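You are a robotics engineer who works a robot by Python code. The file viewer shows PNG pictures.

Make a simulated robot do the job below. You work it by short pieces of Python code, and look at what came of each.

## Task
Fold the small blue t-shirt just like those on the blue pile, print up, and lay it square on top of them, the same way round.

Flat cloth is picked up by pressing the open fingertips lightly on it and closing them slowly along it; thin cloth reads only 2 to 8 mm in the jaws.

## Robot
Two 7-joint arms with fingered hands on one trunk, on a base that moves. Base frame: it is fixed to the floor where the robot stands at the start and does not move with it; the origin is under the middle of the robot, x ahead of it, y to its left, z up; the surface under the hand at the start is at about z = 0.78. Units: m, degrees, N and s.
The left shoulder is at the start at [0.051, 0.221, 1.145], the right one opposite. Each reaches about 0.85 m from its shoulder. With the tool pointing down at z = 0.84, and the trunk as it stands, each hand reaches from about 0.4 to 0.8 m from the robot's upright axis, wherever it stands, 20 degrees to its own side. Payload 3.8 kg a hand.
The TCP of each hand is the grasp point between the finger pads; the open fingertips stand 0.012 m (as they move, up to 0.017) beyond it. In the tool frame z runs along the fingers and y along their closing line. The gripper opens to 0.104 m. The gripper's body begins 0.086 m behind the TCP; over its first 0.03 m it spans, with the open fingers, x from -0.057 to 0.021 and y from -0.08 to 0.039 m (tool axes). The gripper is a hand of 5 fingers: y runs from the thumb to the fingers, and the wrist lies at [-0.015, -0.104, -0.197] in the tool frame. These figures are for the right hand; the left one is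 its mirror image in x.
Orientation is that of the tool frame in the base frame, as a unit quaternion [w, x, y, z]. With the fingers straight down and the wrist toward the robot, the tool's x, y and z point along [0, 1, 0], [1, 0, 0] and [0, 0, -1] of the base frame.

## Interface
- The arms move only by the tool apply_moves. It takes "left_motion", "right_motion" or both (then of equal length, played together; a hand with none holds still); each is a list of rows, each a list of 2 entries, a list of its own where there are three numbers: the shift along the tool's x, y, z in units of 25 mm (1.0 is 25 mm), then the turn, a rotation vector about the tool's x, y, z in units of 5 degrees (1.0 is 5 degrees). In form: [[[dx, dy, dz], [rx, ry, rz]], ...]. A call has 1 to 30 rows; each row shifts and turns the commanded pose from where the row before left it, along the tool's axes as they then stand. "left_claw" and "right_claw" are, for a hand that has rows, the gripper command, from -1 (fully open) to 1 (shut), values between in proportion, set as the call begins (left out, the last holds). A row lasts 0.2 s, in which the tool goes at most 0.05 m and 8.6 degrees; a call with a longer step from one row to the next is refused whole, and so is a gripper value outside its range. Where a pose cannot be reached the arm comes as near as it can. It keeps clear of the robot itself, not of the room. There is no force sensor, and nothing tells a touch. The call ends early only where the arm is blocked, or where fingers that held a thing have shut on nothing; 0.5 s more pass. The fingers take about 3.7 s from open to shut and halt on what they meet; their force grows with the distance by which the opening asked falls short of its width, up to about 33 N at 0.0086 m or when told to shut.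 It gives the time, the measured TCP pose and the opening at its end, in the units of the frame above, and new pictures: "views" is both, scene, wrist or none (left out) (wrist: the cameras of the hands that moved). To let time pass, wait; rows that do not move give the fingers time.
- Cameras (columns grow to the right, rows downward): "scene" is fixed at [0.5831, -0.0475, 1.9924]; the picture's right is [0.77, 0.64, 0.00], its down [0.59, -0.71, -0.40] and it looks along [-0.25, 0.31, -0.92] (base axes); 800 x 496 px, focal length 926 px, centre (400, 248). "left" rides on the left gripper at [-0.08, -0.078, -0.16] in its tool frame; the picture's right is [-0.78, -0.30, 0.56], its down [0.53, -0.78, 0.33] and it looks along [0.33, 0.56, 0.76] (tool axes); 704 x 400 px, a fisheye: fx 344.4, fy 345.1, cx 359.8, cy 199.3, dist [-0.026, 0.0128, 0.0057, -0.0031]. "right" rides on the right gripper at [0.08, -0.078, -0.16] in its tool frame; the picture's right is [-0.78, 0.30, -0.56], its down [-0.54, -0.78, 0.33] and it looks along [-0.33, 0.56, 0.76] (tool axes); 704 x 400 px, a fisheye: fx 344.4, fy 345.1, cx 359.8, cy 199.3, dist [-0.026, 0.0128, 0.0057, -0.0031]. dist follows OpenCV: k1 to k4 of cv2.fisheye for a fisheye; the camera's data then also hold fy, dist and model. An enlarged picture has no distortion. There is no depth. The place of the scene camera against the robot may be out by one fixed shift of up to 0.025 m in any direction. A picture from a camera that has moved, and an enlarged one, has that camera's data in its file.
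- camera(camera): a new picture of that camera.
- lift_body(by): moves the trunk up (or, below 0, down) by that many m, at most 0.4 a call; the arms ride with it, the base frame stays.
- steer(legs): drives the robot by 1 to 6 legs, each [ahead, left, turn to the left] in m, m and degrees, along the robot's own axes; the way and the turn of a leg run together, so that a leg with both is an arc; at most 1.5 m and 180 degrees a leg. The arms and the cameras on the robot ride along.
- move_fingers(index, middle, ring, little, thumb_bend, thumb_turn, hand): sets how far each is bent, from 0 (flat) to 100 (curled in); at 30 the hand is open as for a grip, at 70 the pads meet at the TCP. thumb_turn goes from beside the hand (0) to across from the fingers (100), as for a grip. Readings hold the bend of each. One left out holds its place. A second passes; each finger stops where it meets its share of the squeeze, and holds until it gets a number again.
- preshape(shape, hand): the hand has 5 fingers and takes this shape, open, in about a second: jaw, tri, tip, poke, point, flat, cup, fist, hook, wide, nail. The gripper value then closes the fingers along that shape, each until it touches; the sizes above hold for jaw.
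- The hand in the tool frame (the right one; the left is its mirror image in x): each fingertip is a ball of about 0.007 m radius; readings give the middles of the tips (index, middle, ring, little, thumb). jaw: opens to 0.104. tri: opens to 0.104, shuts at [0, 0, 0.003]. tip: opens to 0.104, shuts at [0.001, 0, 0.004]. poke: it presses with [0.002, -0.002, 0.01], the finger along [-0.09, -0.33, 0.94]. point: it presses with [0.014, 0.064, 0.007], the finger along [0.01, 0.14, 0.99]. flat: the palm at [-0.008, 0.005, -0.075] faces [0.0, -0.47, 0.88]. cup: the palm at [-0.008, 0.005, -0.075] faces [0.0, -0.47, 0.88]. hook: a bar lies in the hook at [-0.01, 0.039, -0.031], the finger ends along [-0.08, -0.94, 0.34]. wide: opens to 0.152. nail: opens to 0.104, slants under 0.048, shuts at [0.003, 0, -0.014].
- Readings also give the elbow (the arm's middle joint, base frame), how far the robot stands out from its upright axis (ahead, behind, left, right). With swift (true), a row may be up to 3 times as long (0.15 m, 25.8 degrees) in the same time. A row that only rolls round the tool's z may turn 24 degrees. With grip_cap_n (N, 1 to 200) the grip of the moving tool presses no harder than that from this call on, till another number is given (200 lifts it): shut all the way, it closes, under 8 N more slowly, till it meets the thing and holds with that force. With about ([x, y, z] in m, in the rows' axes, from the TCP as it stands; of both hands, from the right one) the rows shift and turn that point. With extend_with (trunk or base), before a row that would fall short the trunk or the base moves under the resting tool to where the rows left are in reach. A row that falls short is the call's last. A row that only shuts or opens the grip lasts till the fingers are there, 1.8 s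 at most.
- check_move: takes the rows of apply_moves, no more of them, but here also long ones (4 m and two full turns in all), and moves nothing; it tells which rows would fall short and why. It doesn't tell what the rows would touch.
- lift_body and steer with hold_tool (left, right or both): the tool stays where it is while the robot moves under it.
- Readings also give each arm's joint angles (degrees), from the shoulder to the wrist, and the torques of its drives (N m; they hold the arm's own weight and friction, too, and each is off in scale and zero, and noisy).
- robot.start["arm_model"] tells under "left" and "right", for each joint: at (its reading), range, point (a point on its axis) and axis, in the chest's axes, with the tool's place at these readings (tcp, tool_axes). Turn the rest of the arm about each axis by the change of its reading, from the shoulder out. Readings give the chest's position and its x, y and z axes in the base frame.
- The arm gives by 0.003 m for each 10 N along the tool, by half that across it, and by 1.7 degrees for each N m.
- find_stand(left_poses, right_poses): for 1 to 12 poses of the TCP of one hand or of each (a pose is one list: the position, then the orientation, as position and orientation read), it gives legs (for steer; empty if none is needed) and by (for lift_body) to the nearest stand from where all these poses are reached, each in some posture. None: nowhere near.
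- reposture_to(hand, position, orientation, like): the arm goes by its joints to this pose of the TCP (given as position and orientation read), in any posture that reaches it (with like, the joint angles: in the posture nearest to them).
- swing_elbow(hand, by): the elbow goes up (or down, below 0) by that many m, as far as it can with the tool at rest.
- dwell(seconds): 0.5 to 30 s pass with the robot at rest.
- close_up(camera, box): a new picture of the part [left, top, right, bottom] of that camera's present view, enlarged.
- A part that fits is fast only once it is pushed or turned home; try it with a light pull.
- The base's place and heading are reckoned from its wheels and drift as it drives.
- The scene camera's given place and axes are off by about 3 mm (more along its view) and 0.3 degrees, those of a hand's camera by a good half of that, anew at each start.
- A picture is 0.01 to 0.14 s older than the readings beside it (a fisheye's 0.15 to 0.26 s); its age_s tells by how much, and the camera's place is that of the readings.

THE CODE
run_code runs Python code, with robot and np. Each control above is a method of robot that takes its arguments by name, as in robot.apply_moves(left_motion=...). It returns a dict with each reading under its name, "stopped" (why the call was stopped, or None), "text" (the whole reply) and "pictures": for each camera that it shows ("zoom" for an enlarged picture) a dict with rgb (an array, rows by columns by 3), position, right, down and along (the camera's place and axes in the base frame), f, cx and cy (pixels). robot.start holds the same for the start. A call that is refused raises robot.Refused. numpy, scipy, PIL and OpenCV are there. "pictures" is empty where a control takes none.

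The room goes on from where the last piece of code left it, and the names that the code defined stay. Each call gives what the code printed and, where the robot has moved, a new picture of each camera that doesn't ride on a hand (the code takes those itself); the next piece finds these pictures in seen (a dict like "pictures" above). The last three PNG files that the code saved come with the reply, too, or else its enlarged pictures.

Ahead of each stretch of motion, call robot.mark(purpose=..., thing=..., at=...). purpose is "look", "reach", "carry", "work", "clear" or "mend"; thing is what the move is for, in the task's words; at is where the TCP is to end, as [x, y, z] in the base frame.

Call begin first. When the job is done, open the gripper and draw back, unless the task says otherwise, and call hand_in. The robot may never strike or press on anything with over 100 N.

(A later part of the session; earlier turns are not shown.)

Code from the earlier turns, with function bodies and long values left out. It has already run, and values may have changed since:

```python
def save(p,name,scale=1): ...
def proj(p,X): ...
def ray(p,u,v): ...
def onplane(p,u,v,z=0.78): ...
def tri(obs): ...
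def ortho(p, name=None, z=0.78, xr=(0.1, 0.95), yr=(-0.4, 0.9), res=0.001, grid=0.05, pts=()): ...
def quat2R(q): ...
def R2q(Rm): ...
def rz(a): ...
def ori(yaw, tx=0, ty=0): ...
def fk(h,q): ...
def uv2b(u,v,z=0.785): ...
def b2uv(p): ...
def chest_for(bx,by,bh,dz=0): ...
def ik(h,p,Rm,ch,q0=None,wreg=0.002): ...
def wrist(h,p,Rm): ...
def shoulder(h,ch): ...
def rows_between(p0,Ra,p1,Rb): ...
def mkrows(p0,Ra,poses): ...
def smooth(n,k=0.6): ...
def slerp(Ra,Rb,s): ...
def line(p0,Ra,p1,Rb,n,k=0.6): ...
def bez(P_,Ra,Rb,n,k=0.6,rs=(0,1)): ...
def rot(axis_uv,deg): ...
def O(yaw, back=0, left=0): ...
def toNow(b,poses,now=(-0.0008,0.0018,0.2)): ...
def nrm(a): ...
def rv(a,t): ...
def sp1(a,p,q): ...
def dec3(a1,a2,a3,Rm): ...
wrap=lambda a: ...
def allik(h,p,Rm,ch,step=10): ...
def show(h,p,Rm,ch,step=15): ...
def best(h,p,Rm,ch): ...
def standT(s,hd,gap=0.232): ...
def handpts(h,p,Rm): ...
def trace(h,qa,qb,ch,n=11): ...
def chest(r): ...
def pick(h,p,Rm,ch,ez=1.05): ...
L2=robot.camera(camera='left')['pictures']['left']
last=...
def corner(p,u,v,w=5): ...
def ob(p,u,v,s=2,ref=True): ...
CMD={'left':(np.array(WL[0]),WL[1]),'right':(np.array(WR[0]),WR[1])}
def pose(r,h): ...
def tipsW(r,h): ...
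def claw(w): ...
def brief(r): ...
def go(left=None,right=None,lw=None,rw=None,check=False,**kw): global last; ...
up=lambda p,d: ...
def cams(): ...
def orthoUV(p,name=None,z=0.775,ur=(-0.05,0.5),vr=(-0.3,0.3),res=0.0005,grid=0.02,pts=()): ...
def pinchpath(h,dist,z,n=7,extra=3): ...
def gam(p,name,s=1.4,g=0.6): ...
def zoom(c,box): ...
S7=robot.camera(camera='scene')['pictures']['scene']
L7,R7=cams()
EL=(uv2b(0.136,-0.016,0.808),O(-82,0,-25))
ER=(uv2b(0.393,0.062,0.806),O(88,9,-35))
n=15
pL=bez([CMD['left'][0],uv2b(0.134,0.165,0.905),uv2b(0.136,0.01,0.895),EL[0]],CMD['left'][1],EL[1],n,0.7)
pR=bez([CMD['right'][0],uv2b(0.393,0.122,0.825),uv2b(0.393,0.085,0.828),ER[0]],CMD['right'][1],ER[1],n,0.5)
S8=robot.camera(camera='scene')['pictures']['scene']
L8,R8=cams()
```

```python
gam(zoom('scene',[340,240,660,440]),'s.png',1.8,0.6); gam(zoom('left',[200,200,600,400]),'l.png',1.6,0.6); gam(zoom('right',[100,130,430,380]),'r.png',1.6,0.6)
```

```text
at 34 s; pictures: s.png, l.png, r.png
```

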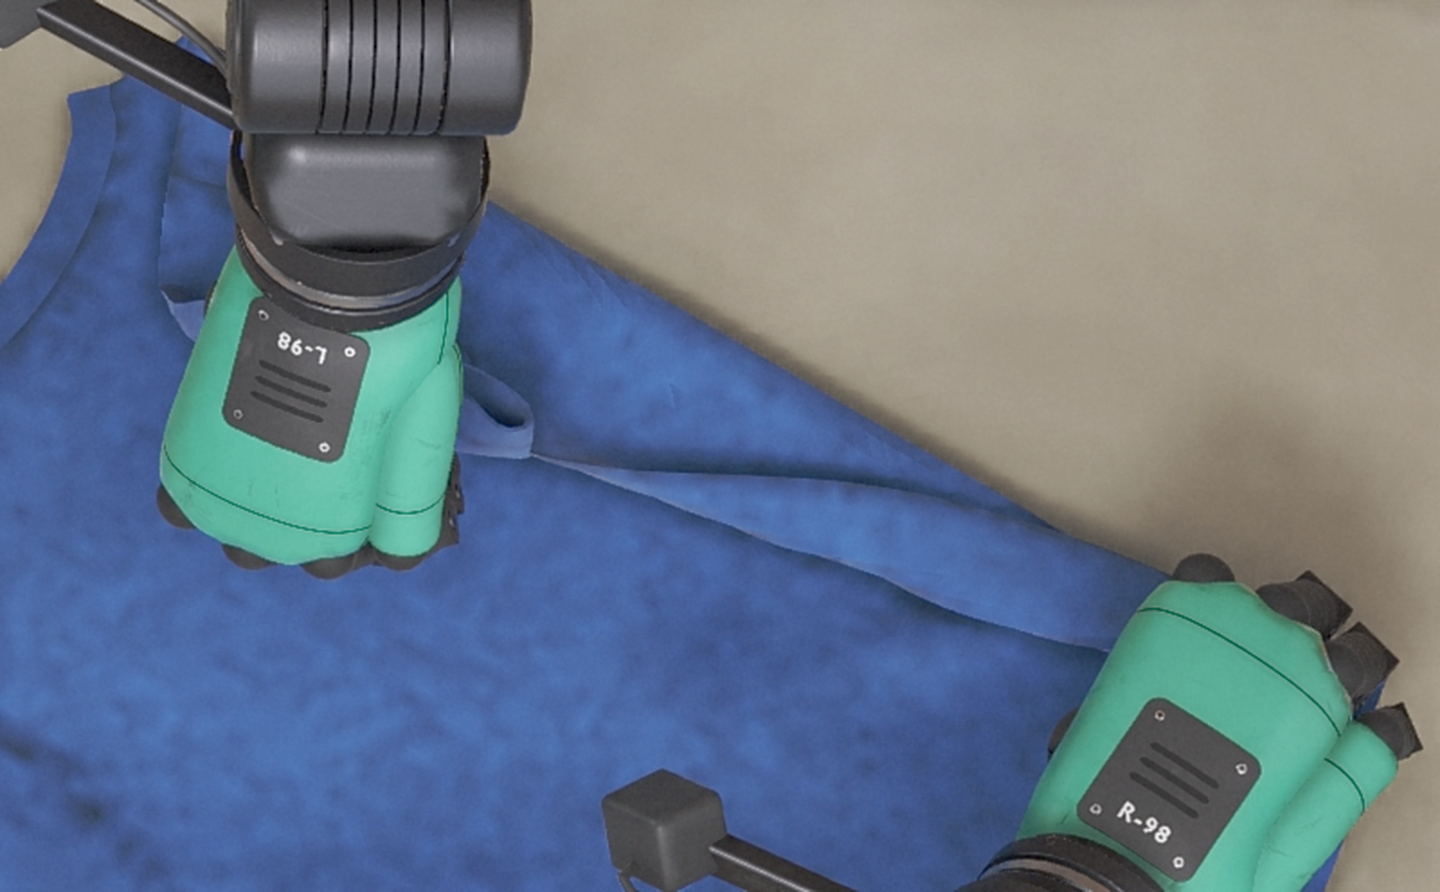

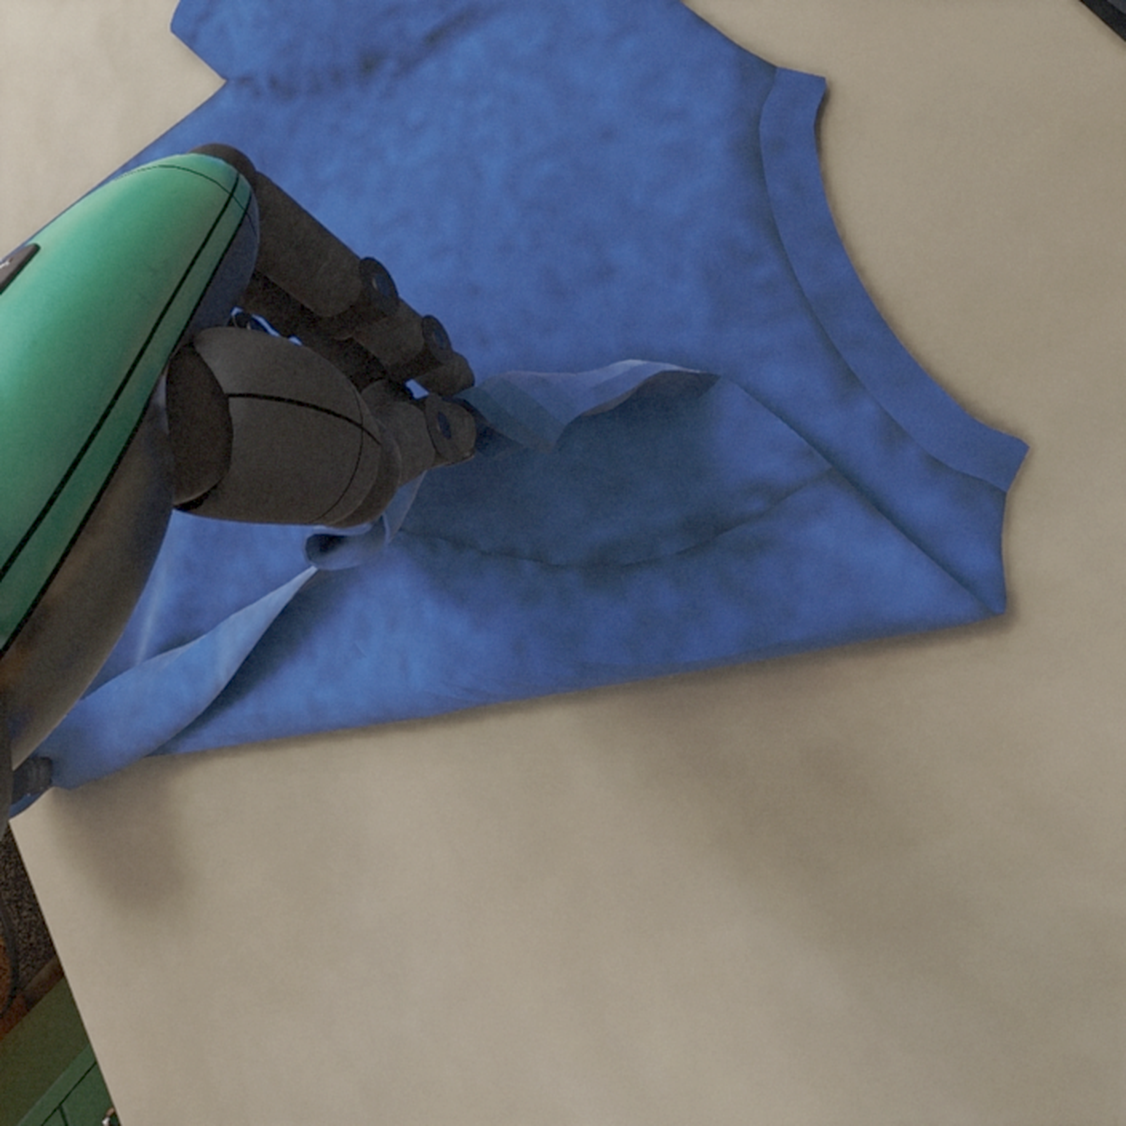

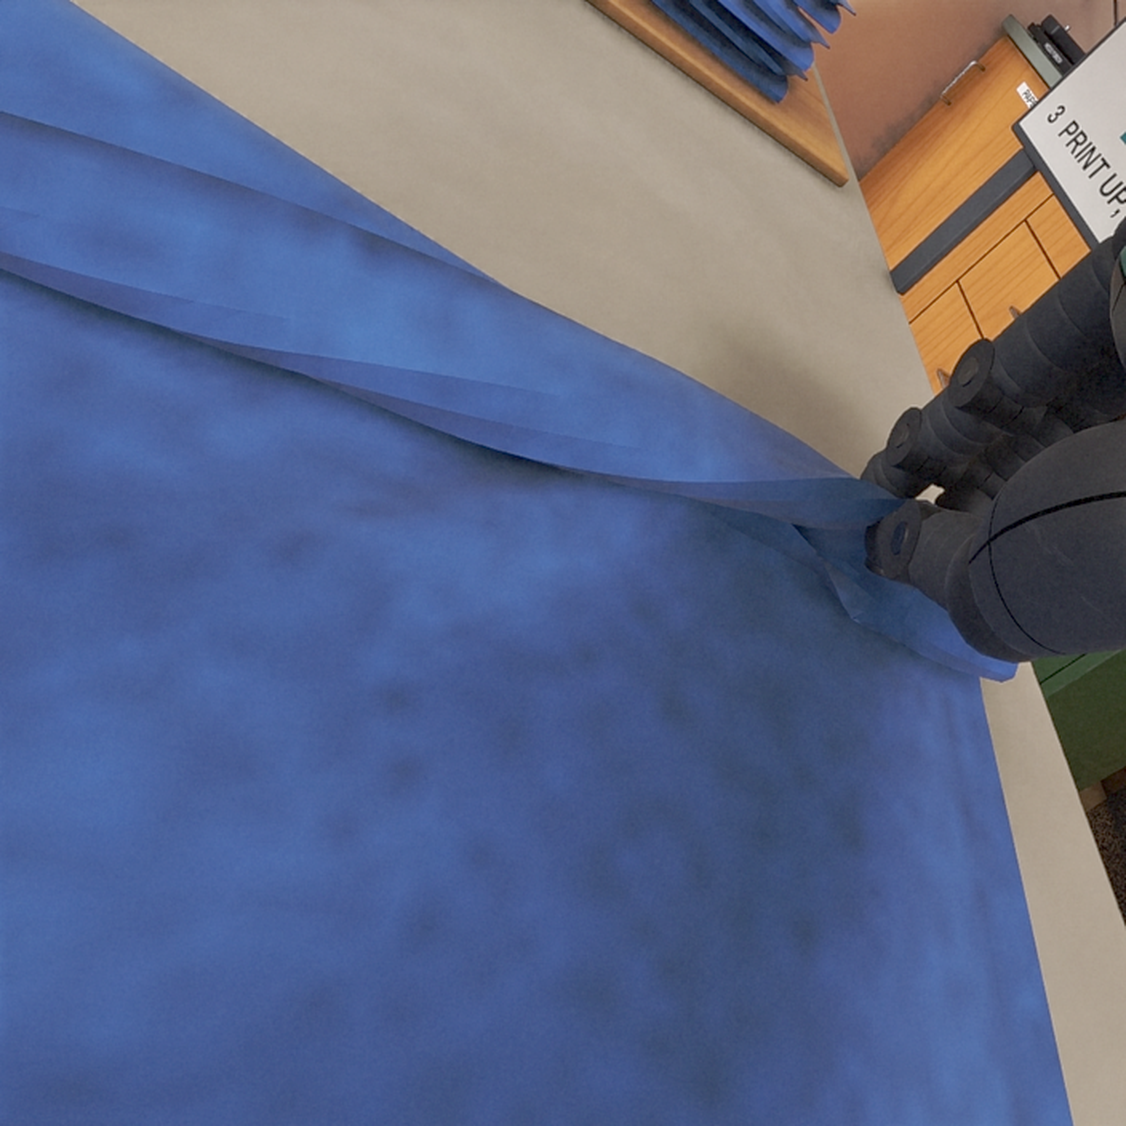

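```python
EL=(uv2b(0.128,-0.052,0.805),O(-90,0,-30)); ER=(uv2b(0.396,0.064,0.808),O(90,9,-42))
pL=bez([CMD['left'][0],uv2b(0.132,-0.035,0.828),EL[0]],CMD['left'][1],EL[1],6,0.7)
pR=line(*CMD['right'],*ER,6)
go(pL,pR,check=True)
robot.mark(purpose='work',thing='fold the left side and sleeve of the small blue t-shirt over its back',at=[float(x) for x in EL[0]])
r=go(pL,pR)
S8=zoom('scene',[280,220,680,490]); L8,R8=cams()
orthoUV(S8,'s.png',z=0.783,vr=(-0.15,0.2),res=0.0005); gam(zoom('left',[200,150,600,400]),'l.png',1.6,0.6); gam(zoom('right',[100,130,430,380]),'r.png',1.6,0.6)
```

```text
every row is in reach
t 35.4 stopped None
left [0.3473 0.2034 0.8048] uv [ 0.128  -0.0516] dev mm [-0.1  0.4 -0.2] deg [-0.1 -0.   0.2] w 0.0 bend [68.0, 72.0, 72.0, 72.0, 70.0, 100.0]
    q [77.5, -7.5, -88.8, 76.1, 72.5, -82.7, -29.1] tq [10.02, -3.47, 7.46, 2.14, 0.2, 0.23, -0.03]
    tips z [0.7984 0.8015 0.8042 0.8141 0.8056] tips tool [-0.0073, 0.0046, 0.0047] [0.0107, 0.0017, 0.0028] [-0.0011, -0.009, 0.0042]
right [0.5928 0.3614 0.8067] uv [0.3963 0.0635] dev mm [ 0.4 -0.4 -1.3] deg [-0.1 -0.1  0. ] w 0.0 bend [68.0, 71.0, 72.0, 72.0, 71.0, 100.0]
    q [47.3, 21.6, -19.5, 47.4, 110.4, -60.6, -98.8] tq [16.42, 2.07, 3.8, 6.66, 0.89, 0.14, -0.01]
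    tips z [0.8045 0.8043 0.8096 0.8221 0.7998] tips tool [0.0065, 0.0032, 0.0048] [-0.0119, 0.0002, 0.0053] [-0.0001, -0.007, 0.0031]
["left joints allow a turn about the tool's z of: [30.0, -100.0]", "right joints allow a turn about the tool's z of: [40.0, -20.0]"]
at 35 s; pictures: scene, s.png, l.png, r.png
```

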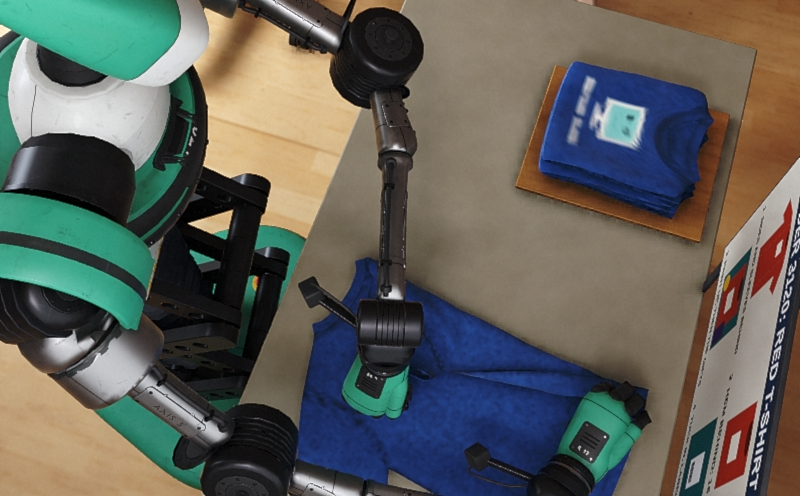

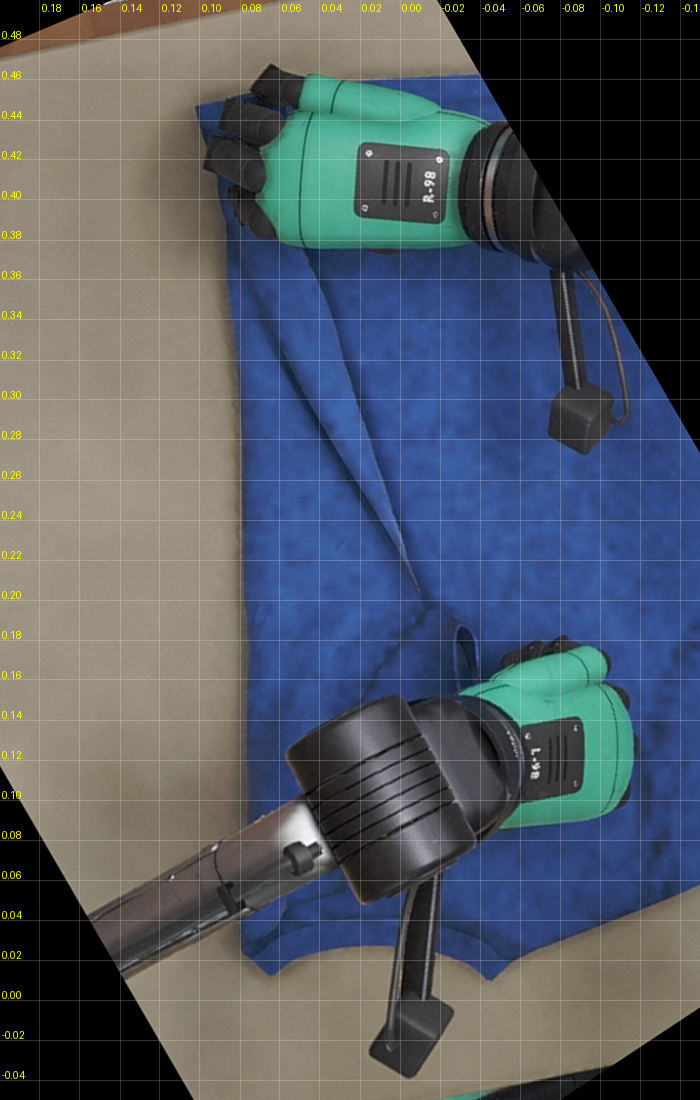

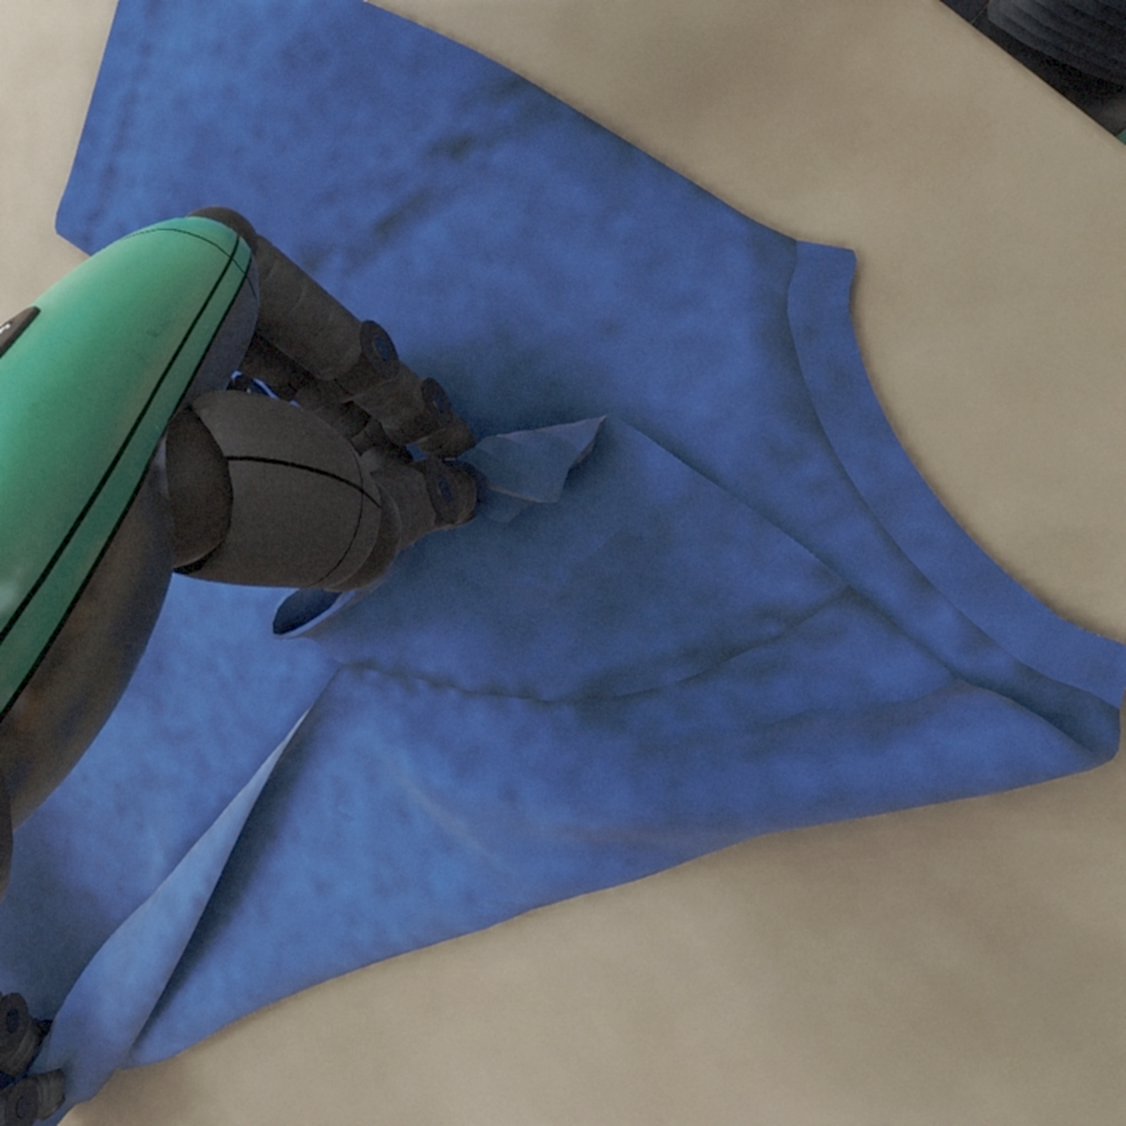

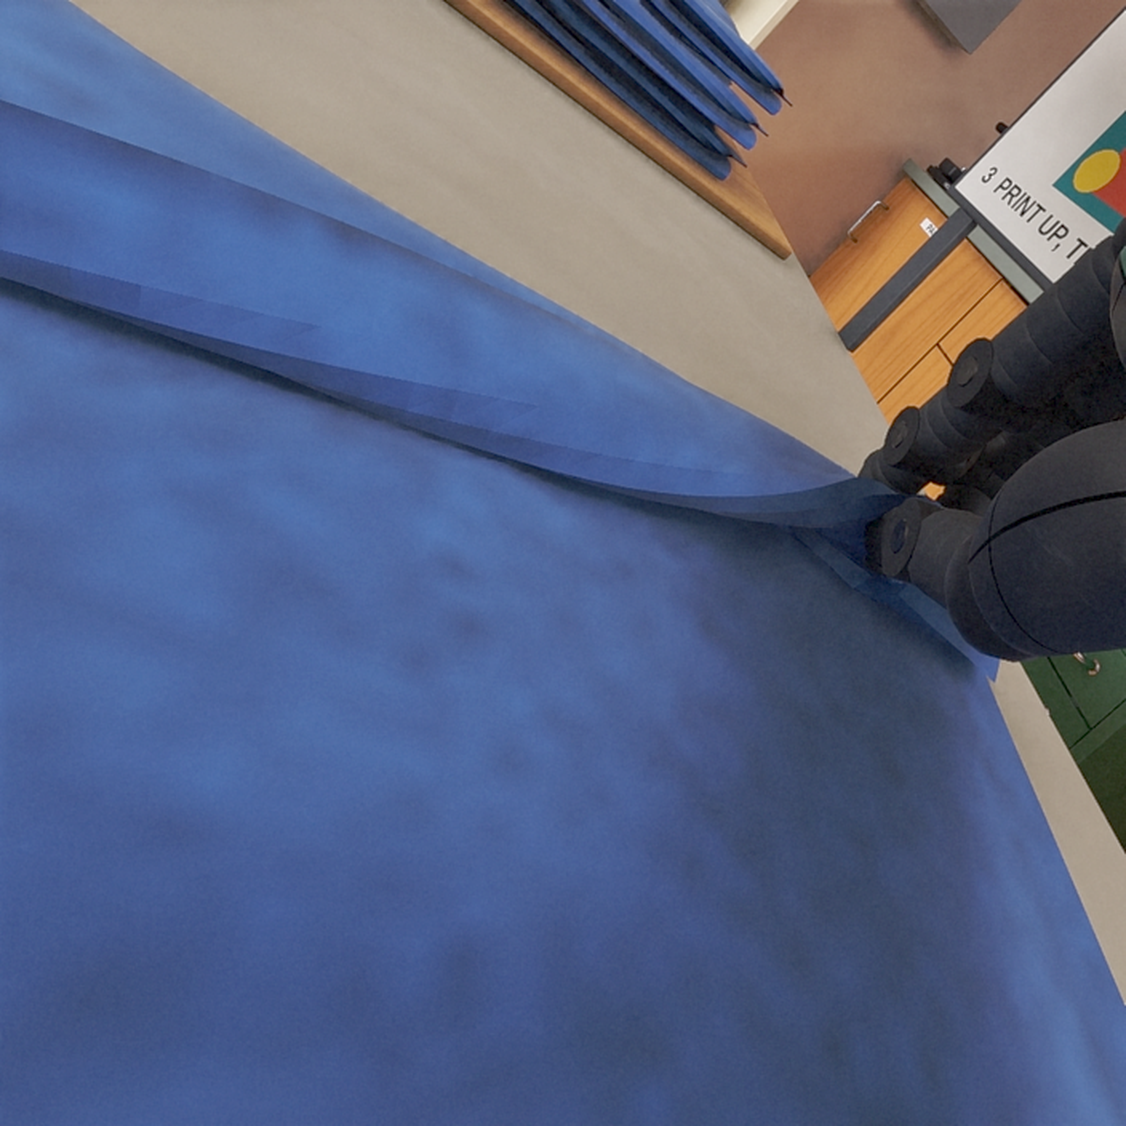

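```python
BL=(uv2b(0.134,0.160,0.868),O(-82,0,-6)); BR=(uv2b(0.396,0.134,0.799),O(85,4,-2))
n=13
pL=bez([CMD['left'][0],uv2b(0.130,-0.01,0.885),uv2b(0.133,0.10,0.915),BL[0]],CMD['left'][1],BL[1],n,0.7)
pR=bez([CMD['right'][0],uv2b(0.396,0.085,0.83),uv2b(0.396,0.128,0.825),BR[0]],CMD['right'][1],BR[1],n,0.7)
go(pL,pR,check=True)
robot.mark(purpose='mend',thing='left side fold of the small blue t-shirt',at=[float(x) for x in BL[0]])
r=go(pL,pR)
pR=line(*CMD['right'],uv2b(0.400,0.140,0.812),BR[1],5)
r=go(right=pR,rw=0.022)
S8=zoom('scene',[280,180,700,490]); L8,R8=cams()
orthoUV(S8,'s.png',z=0.781,vr=(-0.2,0.25),res=0.0005); gam(R8,'r.png',2,0.7)
orthoUV(R8,'o.png',z=0.78,ur=(0.25,0.49),vr=(0.03,0.24),res=0.0003,pts=tipsW(last,'right'));
```

```text
every row is in reach
t 38.5 stopped None
left [0.3173 0.4137 0.8679] uv [0.1333 0.1608] dev mm [-0.8  0.7 -0.1] deg [0.1 0.2 0.1] w 0.0 bend [67.0, 72.0, 72.0, 72.0, 70.0, 100.0]
    q [71.6, 35.4, -67.9, 96.4, 92.4, -77.0, -50.5] tq [12.21, -0.08, 8.13, 1.37, 0.33, 0.32, -0.08]
    tips z [0.8617 0.8651 0.8673 0.8796 0.8646] tips tool [-0.0074, 0.0057, 0.0055] [0.0116, 0.0003, 0.0029] [-0.0013, -0.0079, 0.0041]
right [0.5816 0.4305 0.7986] uv [0.3968 0.1335] dev mm [ 0.8 -0.3 -0.4] deg [ 0.2 -0.2 -0. ] w 0.0 bend [68.0, 71.0, 72.0, 72.0, 72.0, 100.0]
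    q [71.3, 11.0, -47.9, 35.1, 76.1, -59.0, -57.7] tq [18.69, -0.88, 4.22, 5.18, 0.42, 0.39, 0.03]
    tips z [0.7932 0.7942 0.8006 0.8137 0.7952] tips tool [0.0069, 0.0049, 0.0051] [-0.0119, 0.0002, 0.0053] [-0.0001, -0.007, 0.0031]
["left joints allow a turn about the tool's z of: [130.0, -200.0]", "right joints allow a turn about the tool's z of: [120.0, 0.0]"]
t 40.0 stopped None
left [0.3181 0.4137 0.8675] uv [0.1341 0.1607] dev mm [ 0.   0.7 -0.5] deg [0.1 0.2 0.1] w 0.0 bend [67.0, 72.0, 72.0, 72.0, 70.0, 100.0]
    q [71.7, 35.3, -67.9, 96.2, 92.3, -77.1, -50.6] tq [11.82, 0.25, 8.01, 1.76, 0.39, 0.42, -0.1]
    tips z [0.8613 0.8647 0.8669 0.8792 0.8642] tips tool [-0.0074, 0.0057, 0.0055] [0.0116, 0.0003, 0.0029] [-0.0013, -0.0079, 0.0041]
right [0.5841 0.437  0.8107] uv [0.4003 0.1395] dev mm [ 0.4 -0.4 -1.3] deg [ 0.2 -0.2 -0. ] w 0.0229 bend [61.0, 61.0, 62.0, 62.0, 61.0, 100.0]
    q [73.3, 9.5, -47.6, 32.7, 76.0, -59.7, -58.0] tq [19.96, -1.48, 4.34, 5.29, 0.44, 0.31, 0.0]
    tips z [0.8069 0.8084 0.8132 0.8262 0.8066] tips tool [0.0055, 0.0184, 0.0042] [-0.0105, 0.0174, 0.0038] [0.0, -0.0188, 0.0033]
["right joints allow a turn about the tool's z of: [120.0, 0.0]"]
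at 40 s; pictures: scene, s.png, r.png, o.png
```

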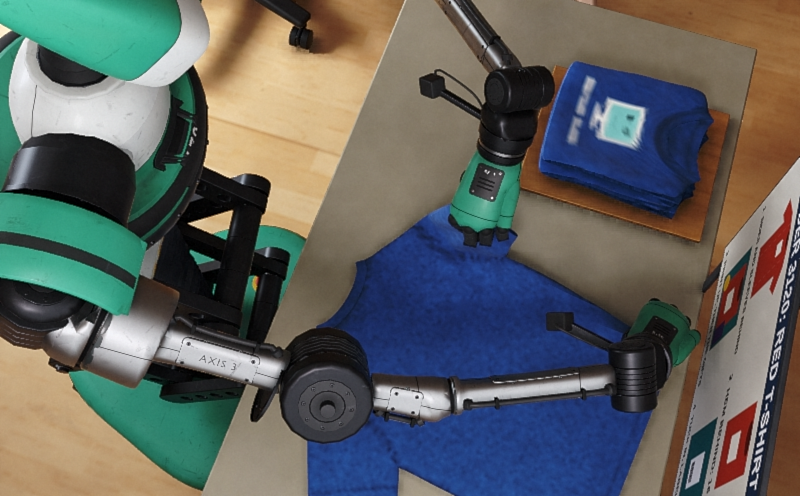

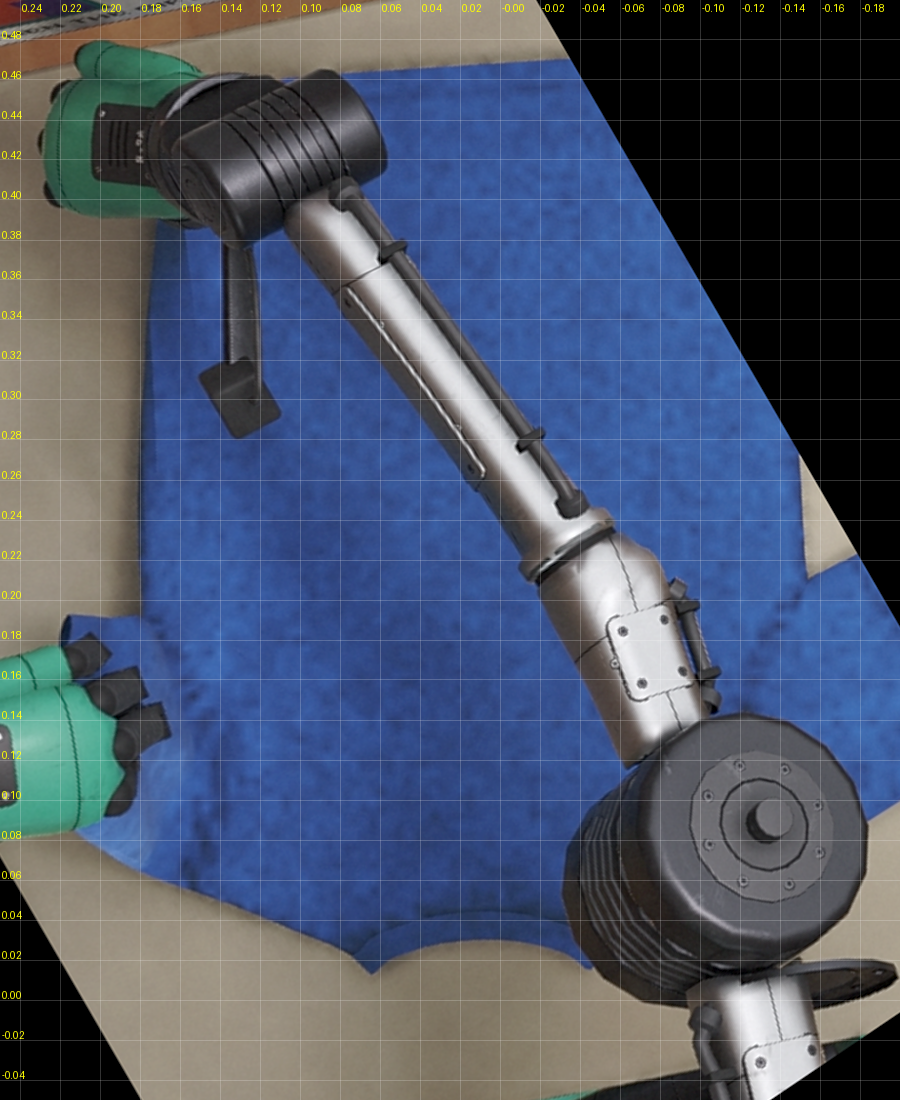

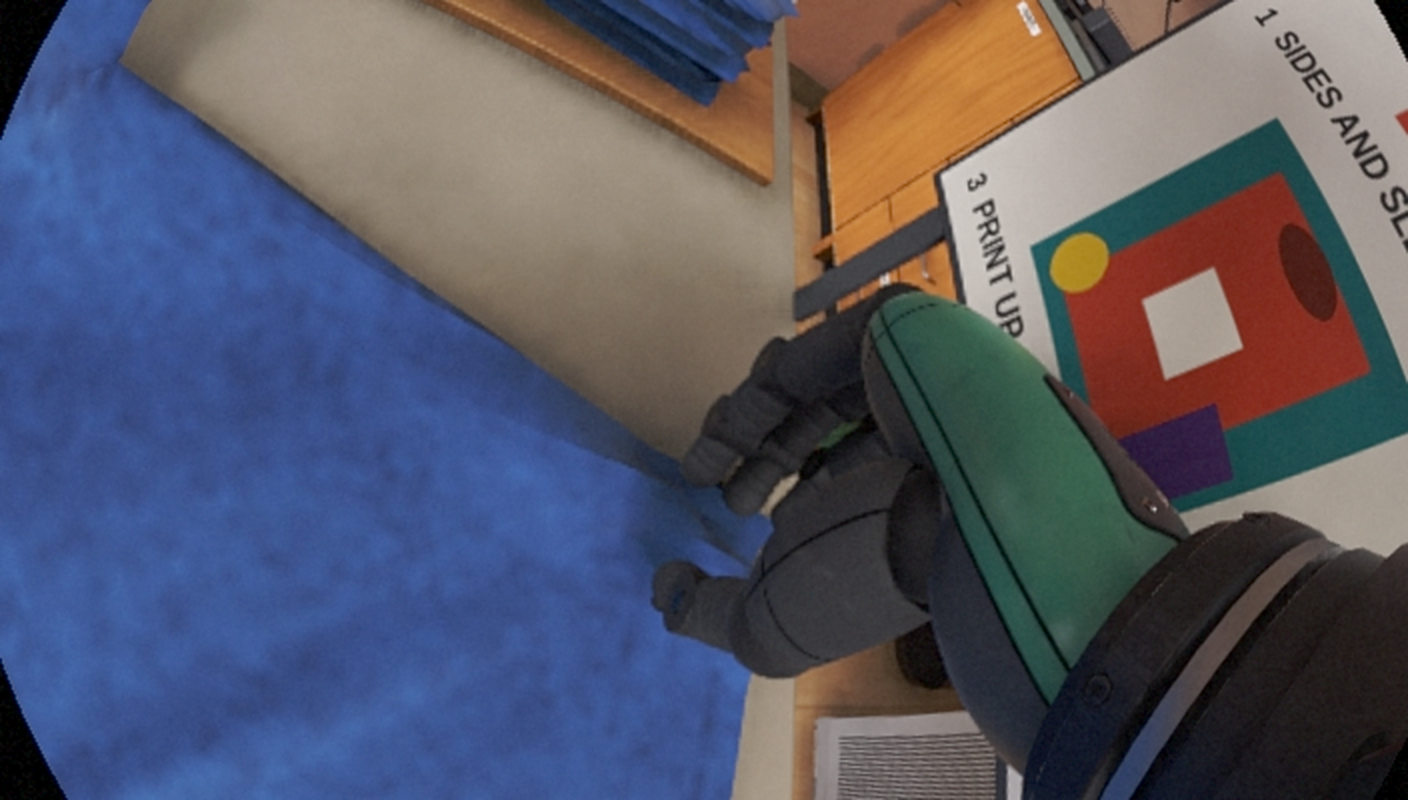

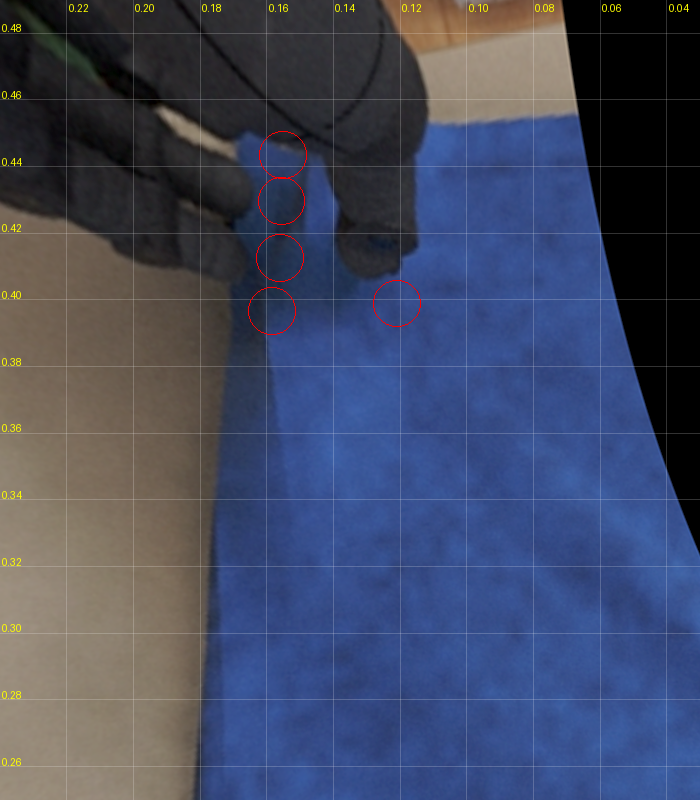

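```python
gam(zoom('right',[250,170,430,350]),'r.png'); gam(zoom('scene',[560,260,720,420]),'s.png')
orthoUV(L8,'l.png',z=0.78,res=0.0006);
```

```text
at 40 s; pictures: r.png, s.png, l.png
```

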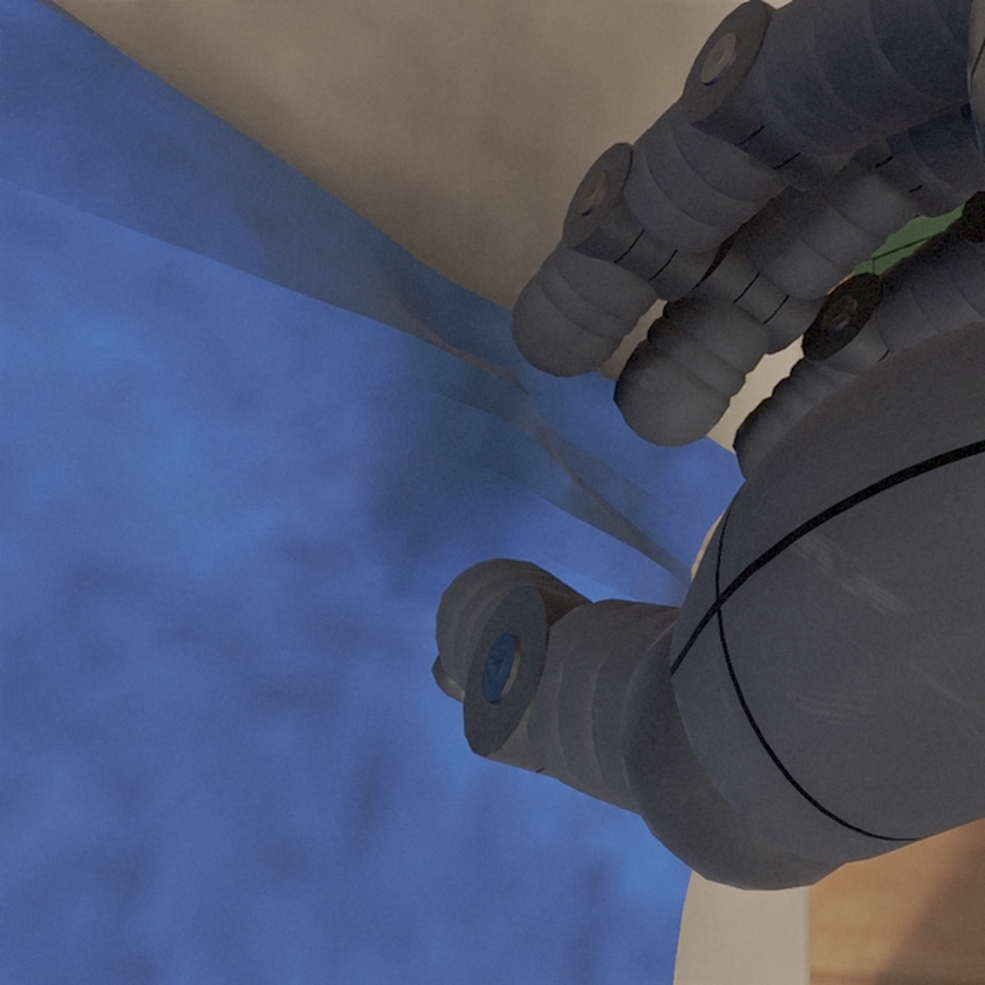

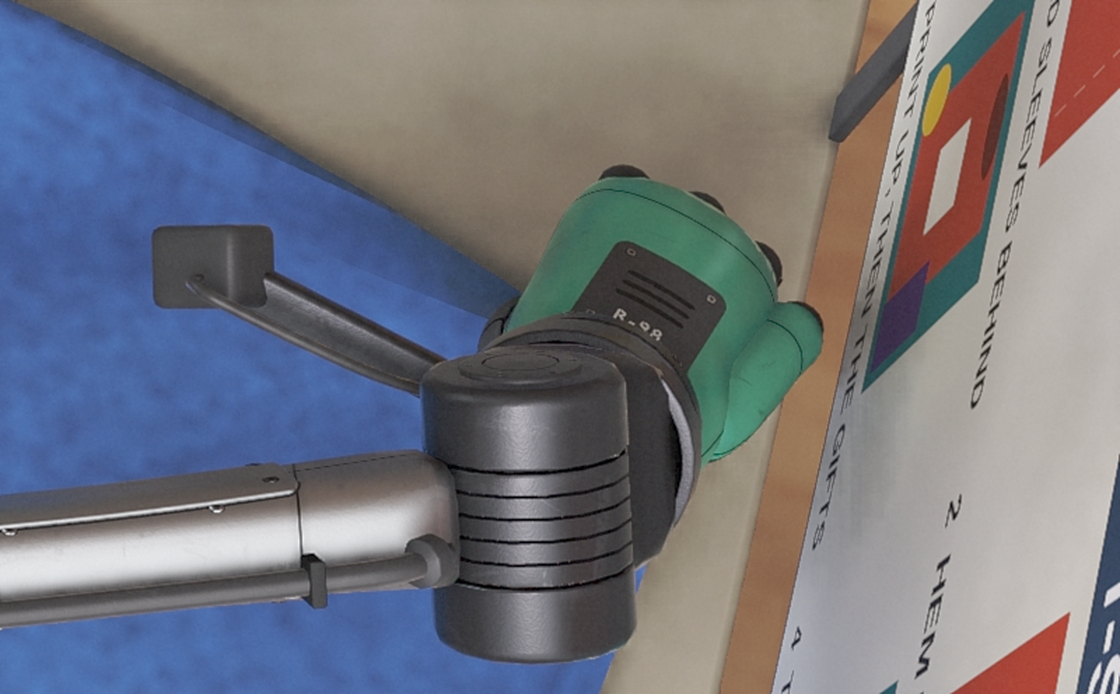

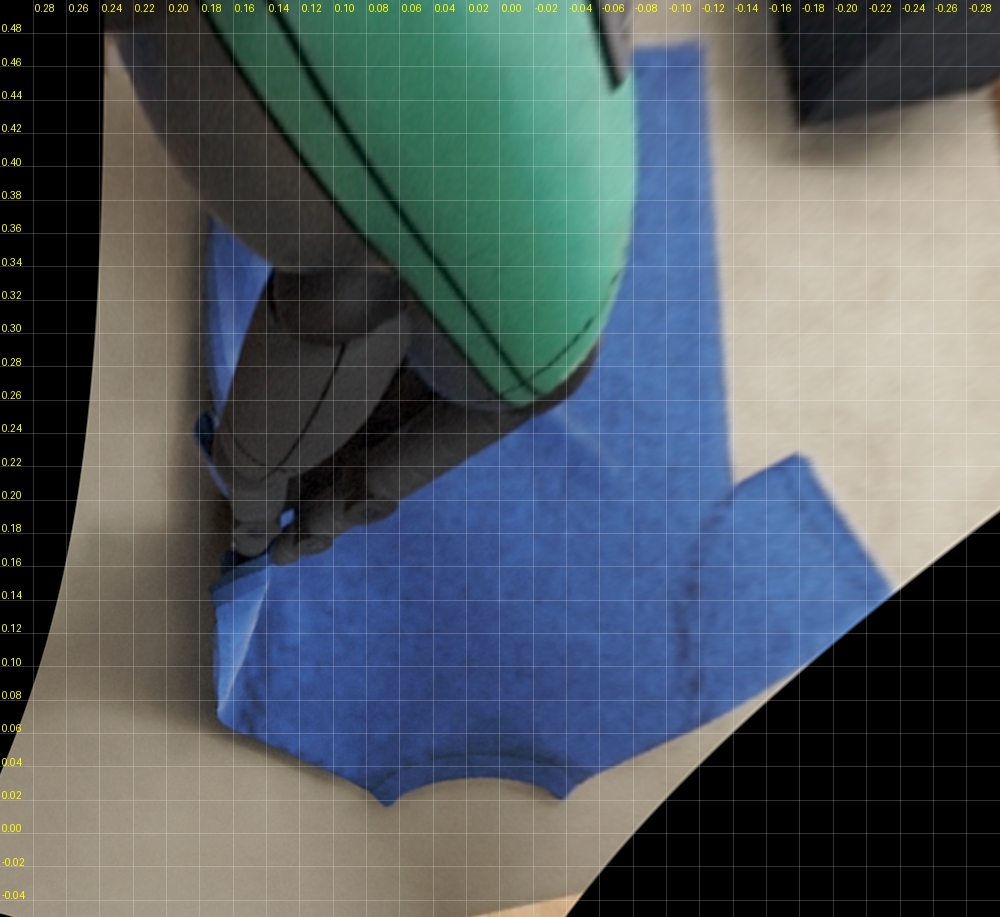

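```python
GR=(uv2b(0.393,0.162,0.788),O(78,5,-1))
pR=bez([CMD['right'][0],up(GR[0],0.02),GR[0]],CMD['right'][1],GR[1],5,0.8,rs=(0,0.7))
go(right=pR,check=True)
robot.mark(purpose='mend',thing='left hem corner of the small blue t-shirt',at=[float(x) for x in GR[0]])
r=go(right=pR)
gam(zoom('right',[270,190,430,350]),'r0.png')
pR=line(*CMD['right'],uv2b(0.3925,0.159,0.788),GR[1],4,0); pR+=[pR[-1]]*2
r=go(right=pR,rw=0)
gam(zoom('right',[270,190,430,350]),'r.png')
```

```text
every row is in reach
t 41.4 stopped None
left [0.3172 0.4132 0.8683] uv [0.1331 0.1603] dev mm [-0.9  0.2  0.3] deg [ 0.2  0.1 -0. ] w 0.0 bend [67.0, 72.0, 72.0, 72.0, 70.0, 100.0]
    q [71.6, 35.3, -68.0, 96.2, 92.3, -77.0, -50.6] tq [11.52, -0.07, 7.98, 1.68, 0.36, 0.46, -0.13]
    tips z [0.8621 0.8656 0.8678 0.88   0.865 ] tips tool [-0.0074, 0.0057, 0.0055] [0.0116, 0.0003, 0.0029] [-0.0013, -0.0079, 0.0041]
right [0.573  0.4581 0.791 ] uv [0.3928 0.1622] dev mm [-0.2  0.1  3. ] deg [ 0.2  0.  -0.3] w 0.0232 bend [61.0, 61.0, 62.0, 62.0, 61.0, 100.0]
    q [71.0, 7.7, -50.1, 34.9, 70.1, -53.0, -46.5] tq [15.8, -2.12, 2.36, 3.03, -0.01, 0.2, 0.0]
    tips z [0.7871 0.7887 0.7937 0.8069 0.7876] tips tool [0.0055, 0.0184, 0.0042] [-0.0105, 0.0174, 0.0038] [-0.0011, -0.0188, 0.0028]
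["right joints allow a turn about the tool's z of: [100.0, 0.0]"]
t 43.9 stopped None
left [0.3174 0.4136 0.8681] uv [0.1334 0.1607] dev mm [-0.7  0.6  0.1] deg [0.1 0.2 0.1] w 0.0 bend [67.0, 72.0, 72.0, 72.0, 70.0, 100.0]
    q [71.7, 35.3, -67.9, 96.2, 92.3, -77.1, -50.6] tq [11.92, 0.16, 8.01, 1.62, 0.39, 0.42, -0.12]
    tips z [0.8619 0.8653 0.8675 0.8798 0.8648] tips tool [-0.0074, 0.0057, 0.0055] [0.0116, 0.0003, 0.0029] [-0.0013, -0.0079, 0.0041]
right [0.573  0.4569 0.7913] uv [0.3927 0.161 ] dev mm [-0.2  2.   3.3] deg [ 0.4  0.  -0.1] w 0.0 bend [68.0, 71.0, 71.0, 72.0, 72.0, 100.0]
    q [70.5, 8.5, -50.1, 36.4, 70.0, -53.1, -46.0] tq [15.29, -0.61, 2.86, 2.84, -0.25, -0.02, -0.02]
    tips z [0.7851 0.789  0.7928 0.8071 0.7882] tips tool [0.007, 0.0043, 0.0058] [-0.0126, 0.002, 0.0034] [-0.001, -0.0073, 0.0029]
["right joints allow a turn about the tool's z of: [100.0, 0.0]"]
at 44 s; pictures: scene, r0.png, r.png
```

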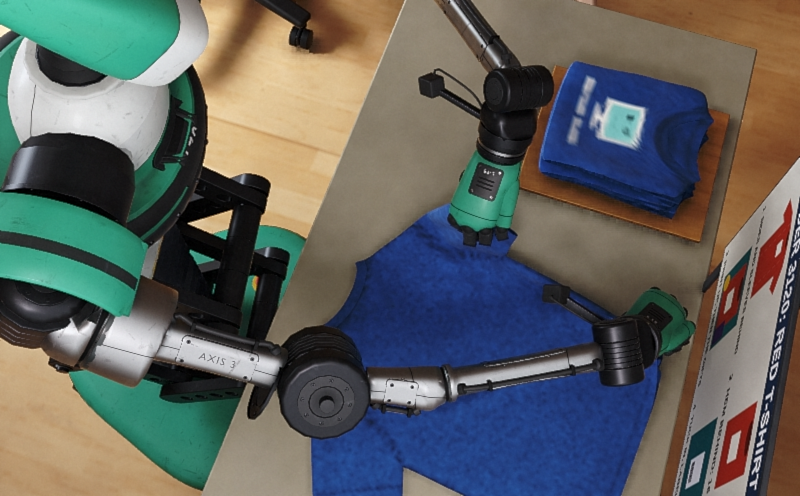

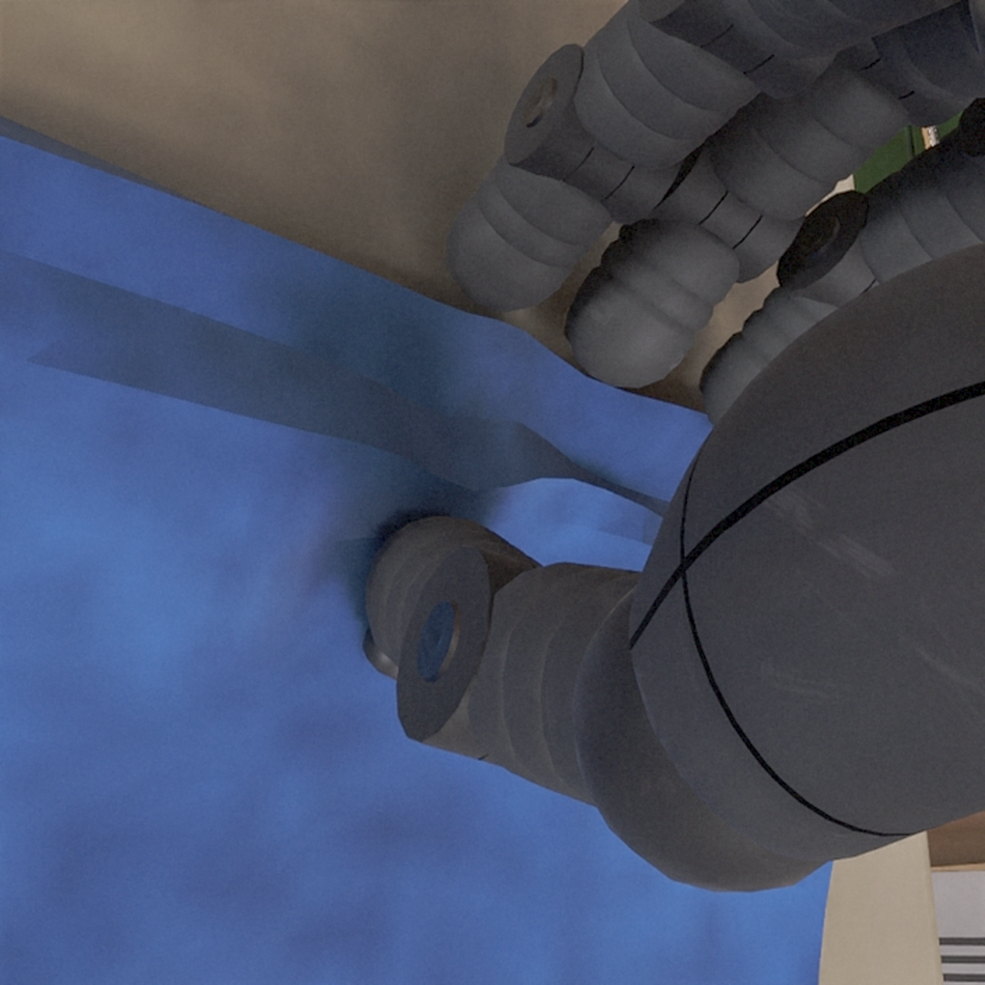

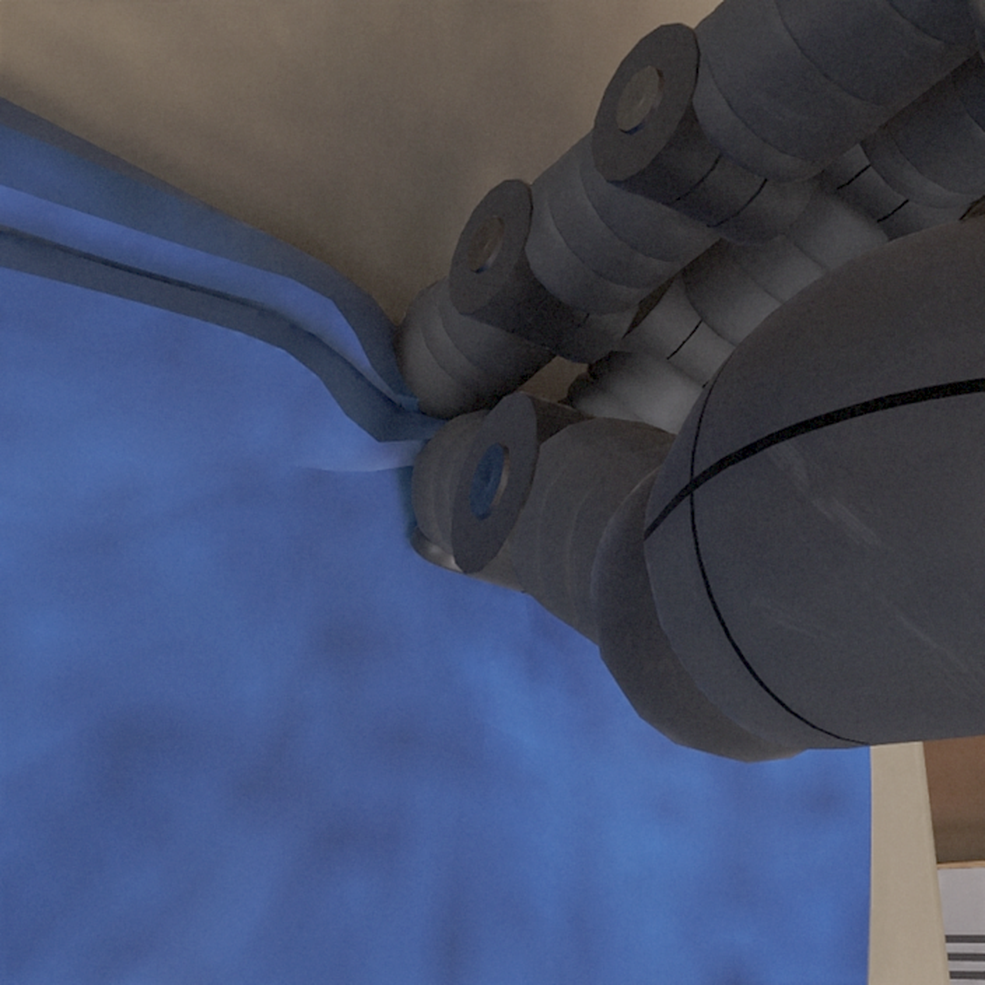

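```python
EL=(uv2b(0.141,0.008,0.807),O(-84,0,-30)); ER=(uv2b(0.397,0.092,0.806),O(90,8,-38))
n=13
pL=bez([CMD['left'][0],uv2b(0.136,0.11,0.895),uv2b(0.14,0.02,0.875),EL[0]],CMD['left'][1],EL[1],n,0.6)
pR=bez([CMD['right'][0],uv2b(0.393,0.160,0.835),uv2b(0.396,0.11,0.84),ER[0]],CMD['right'][1],ER[1],n,0.4)
go(pL,pR,check=True)
robot.mark(purpose='work',thing='fold the left side and sleeve of the small blue t-shirt over its back',at=[float(x) for x in EL[0]])
r=go(pL[:6],pR[:6])
S8=zoom('scene',[280,180,700,490]); L8,R8=cams()
orthoUV(S8,'s.png',z=0.781,vr=(-0.2,0.25),res=0.0005); gam(R8,'r.png',2,0.7)
```

```text
every row is in reach
t 45.6 stopped None
left [0.3353 0.332  0.8751] uv [0.1375 0.0773] dev mm [ 0.1 -0.6 -0.4] deg [0.1 0.1 0.2] w 0.0 bend [67.0, 72.0, 72.0, 72.0, 70.0, 100.0]
    q [77.5, 20.9, -74.9, 96.4, 81.2, -81.3, -34.6] tq [12.02, -1.29, 8.1, 1.26, 0.05, 0.44, -0.08]
    tips z [0.8679 0.8726 0.8752 0.887  0.8734] tips tool [-0.0074, 0.0057, 0.0055] [0.0116, 0.0003, 0.0029] [-0.0013, -0.0079, 0.0041]
right [0.579  0.4348 0.8246] uv [0.3949 0.1382] dev mm [ 0.7 -0.1 -1. ] deg [-0.1  0.2  0.1] w 0.0 bend [68.0, 71.0, 71.0, 72.0, 72.0, 100.0]
    q [61.6, 20.1, -42.9, 53.0, 85.2, -50.2, -58.5] tq [18.87, -0.59, 5.55, 5.28, 0.62, 0.41, 0.01]
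    tips z [0.8199 0.823  0.8261 0.8404 0.8199] tips tool [0.007, 0.0043, 0.0058] [-0.0126, 0.002, 0.0034] [-0.0006, -0.0063, 0.0029]
["left joints allow a turn about the tool's z of: [140.0, -110.0]", "right joints allow a turn about the tool's z of: [150.0, -20.0]"]
at 46 s; pictures: scene, s.png, r.png
```

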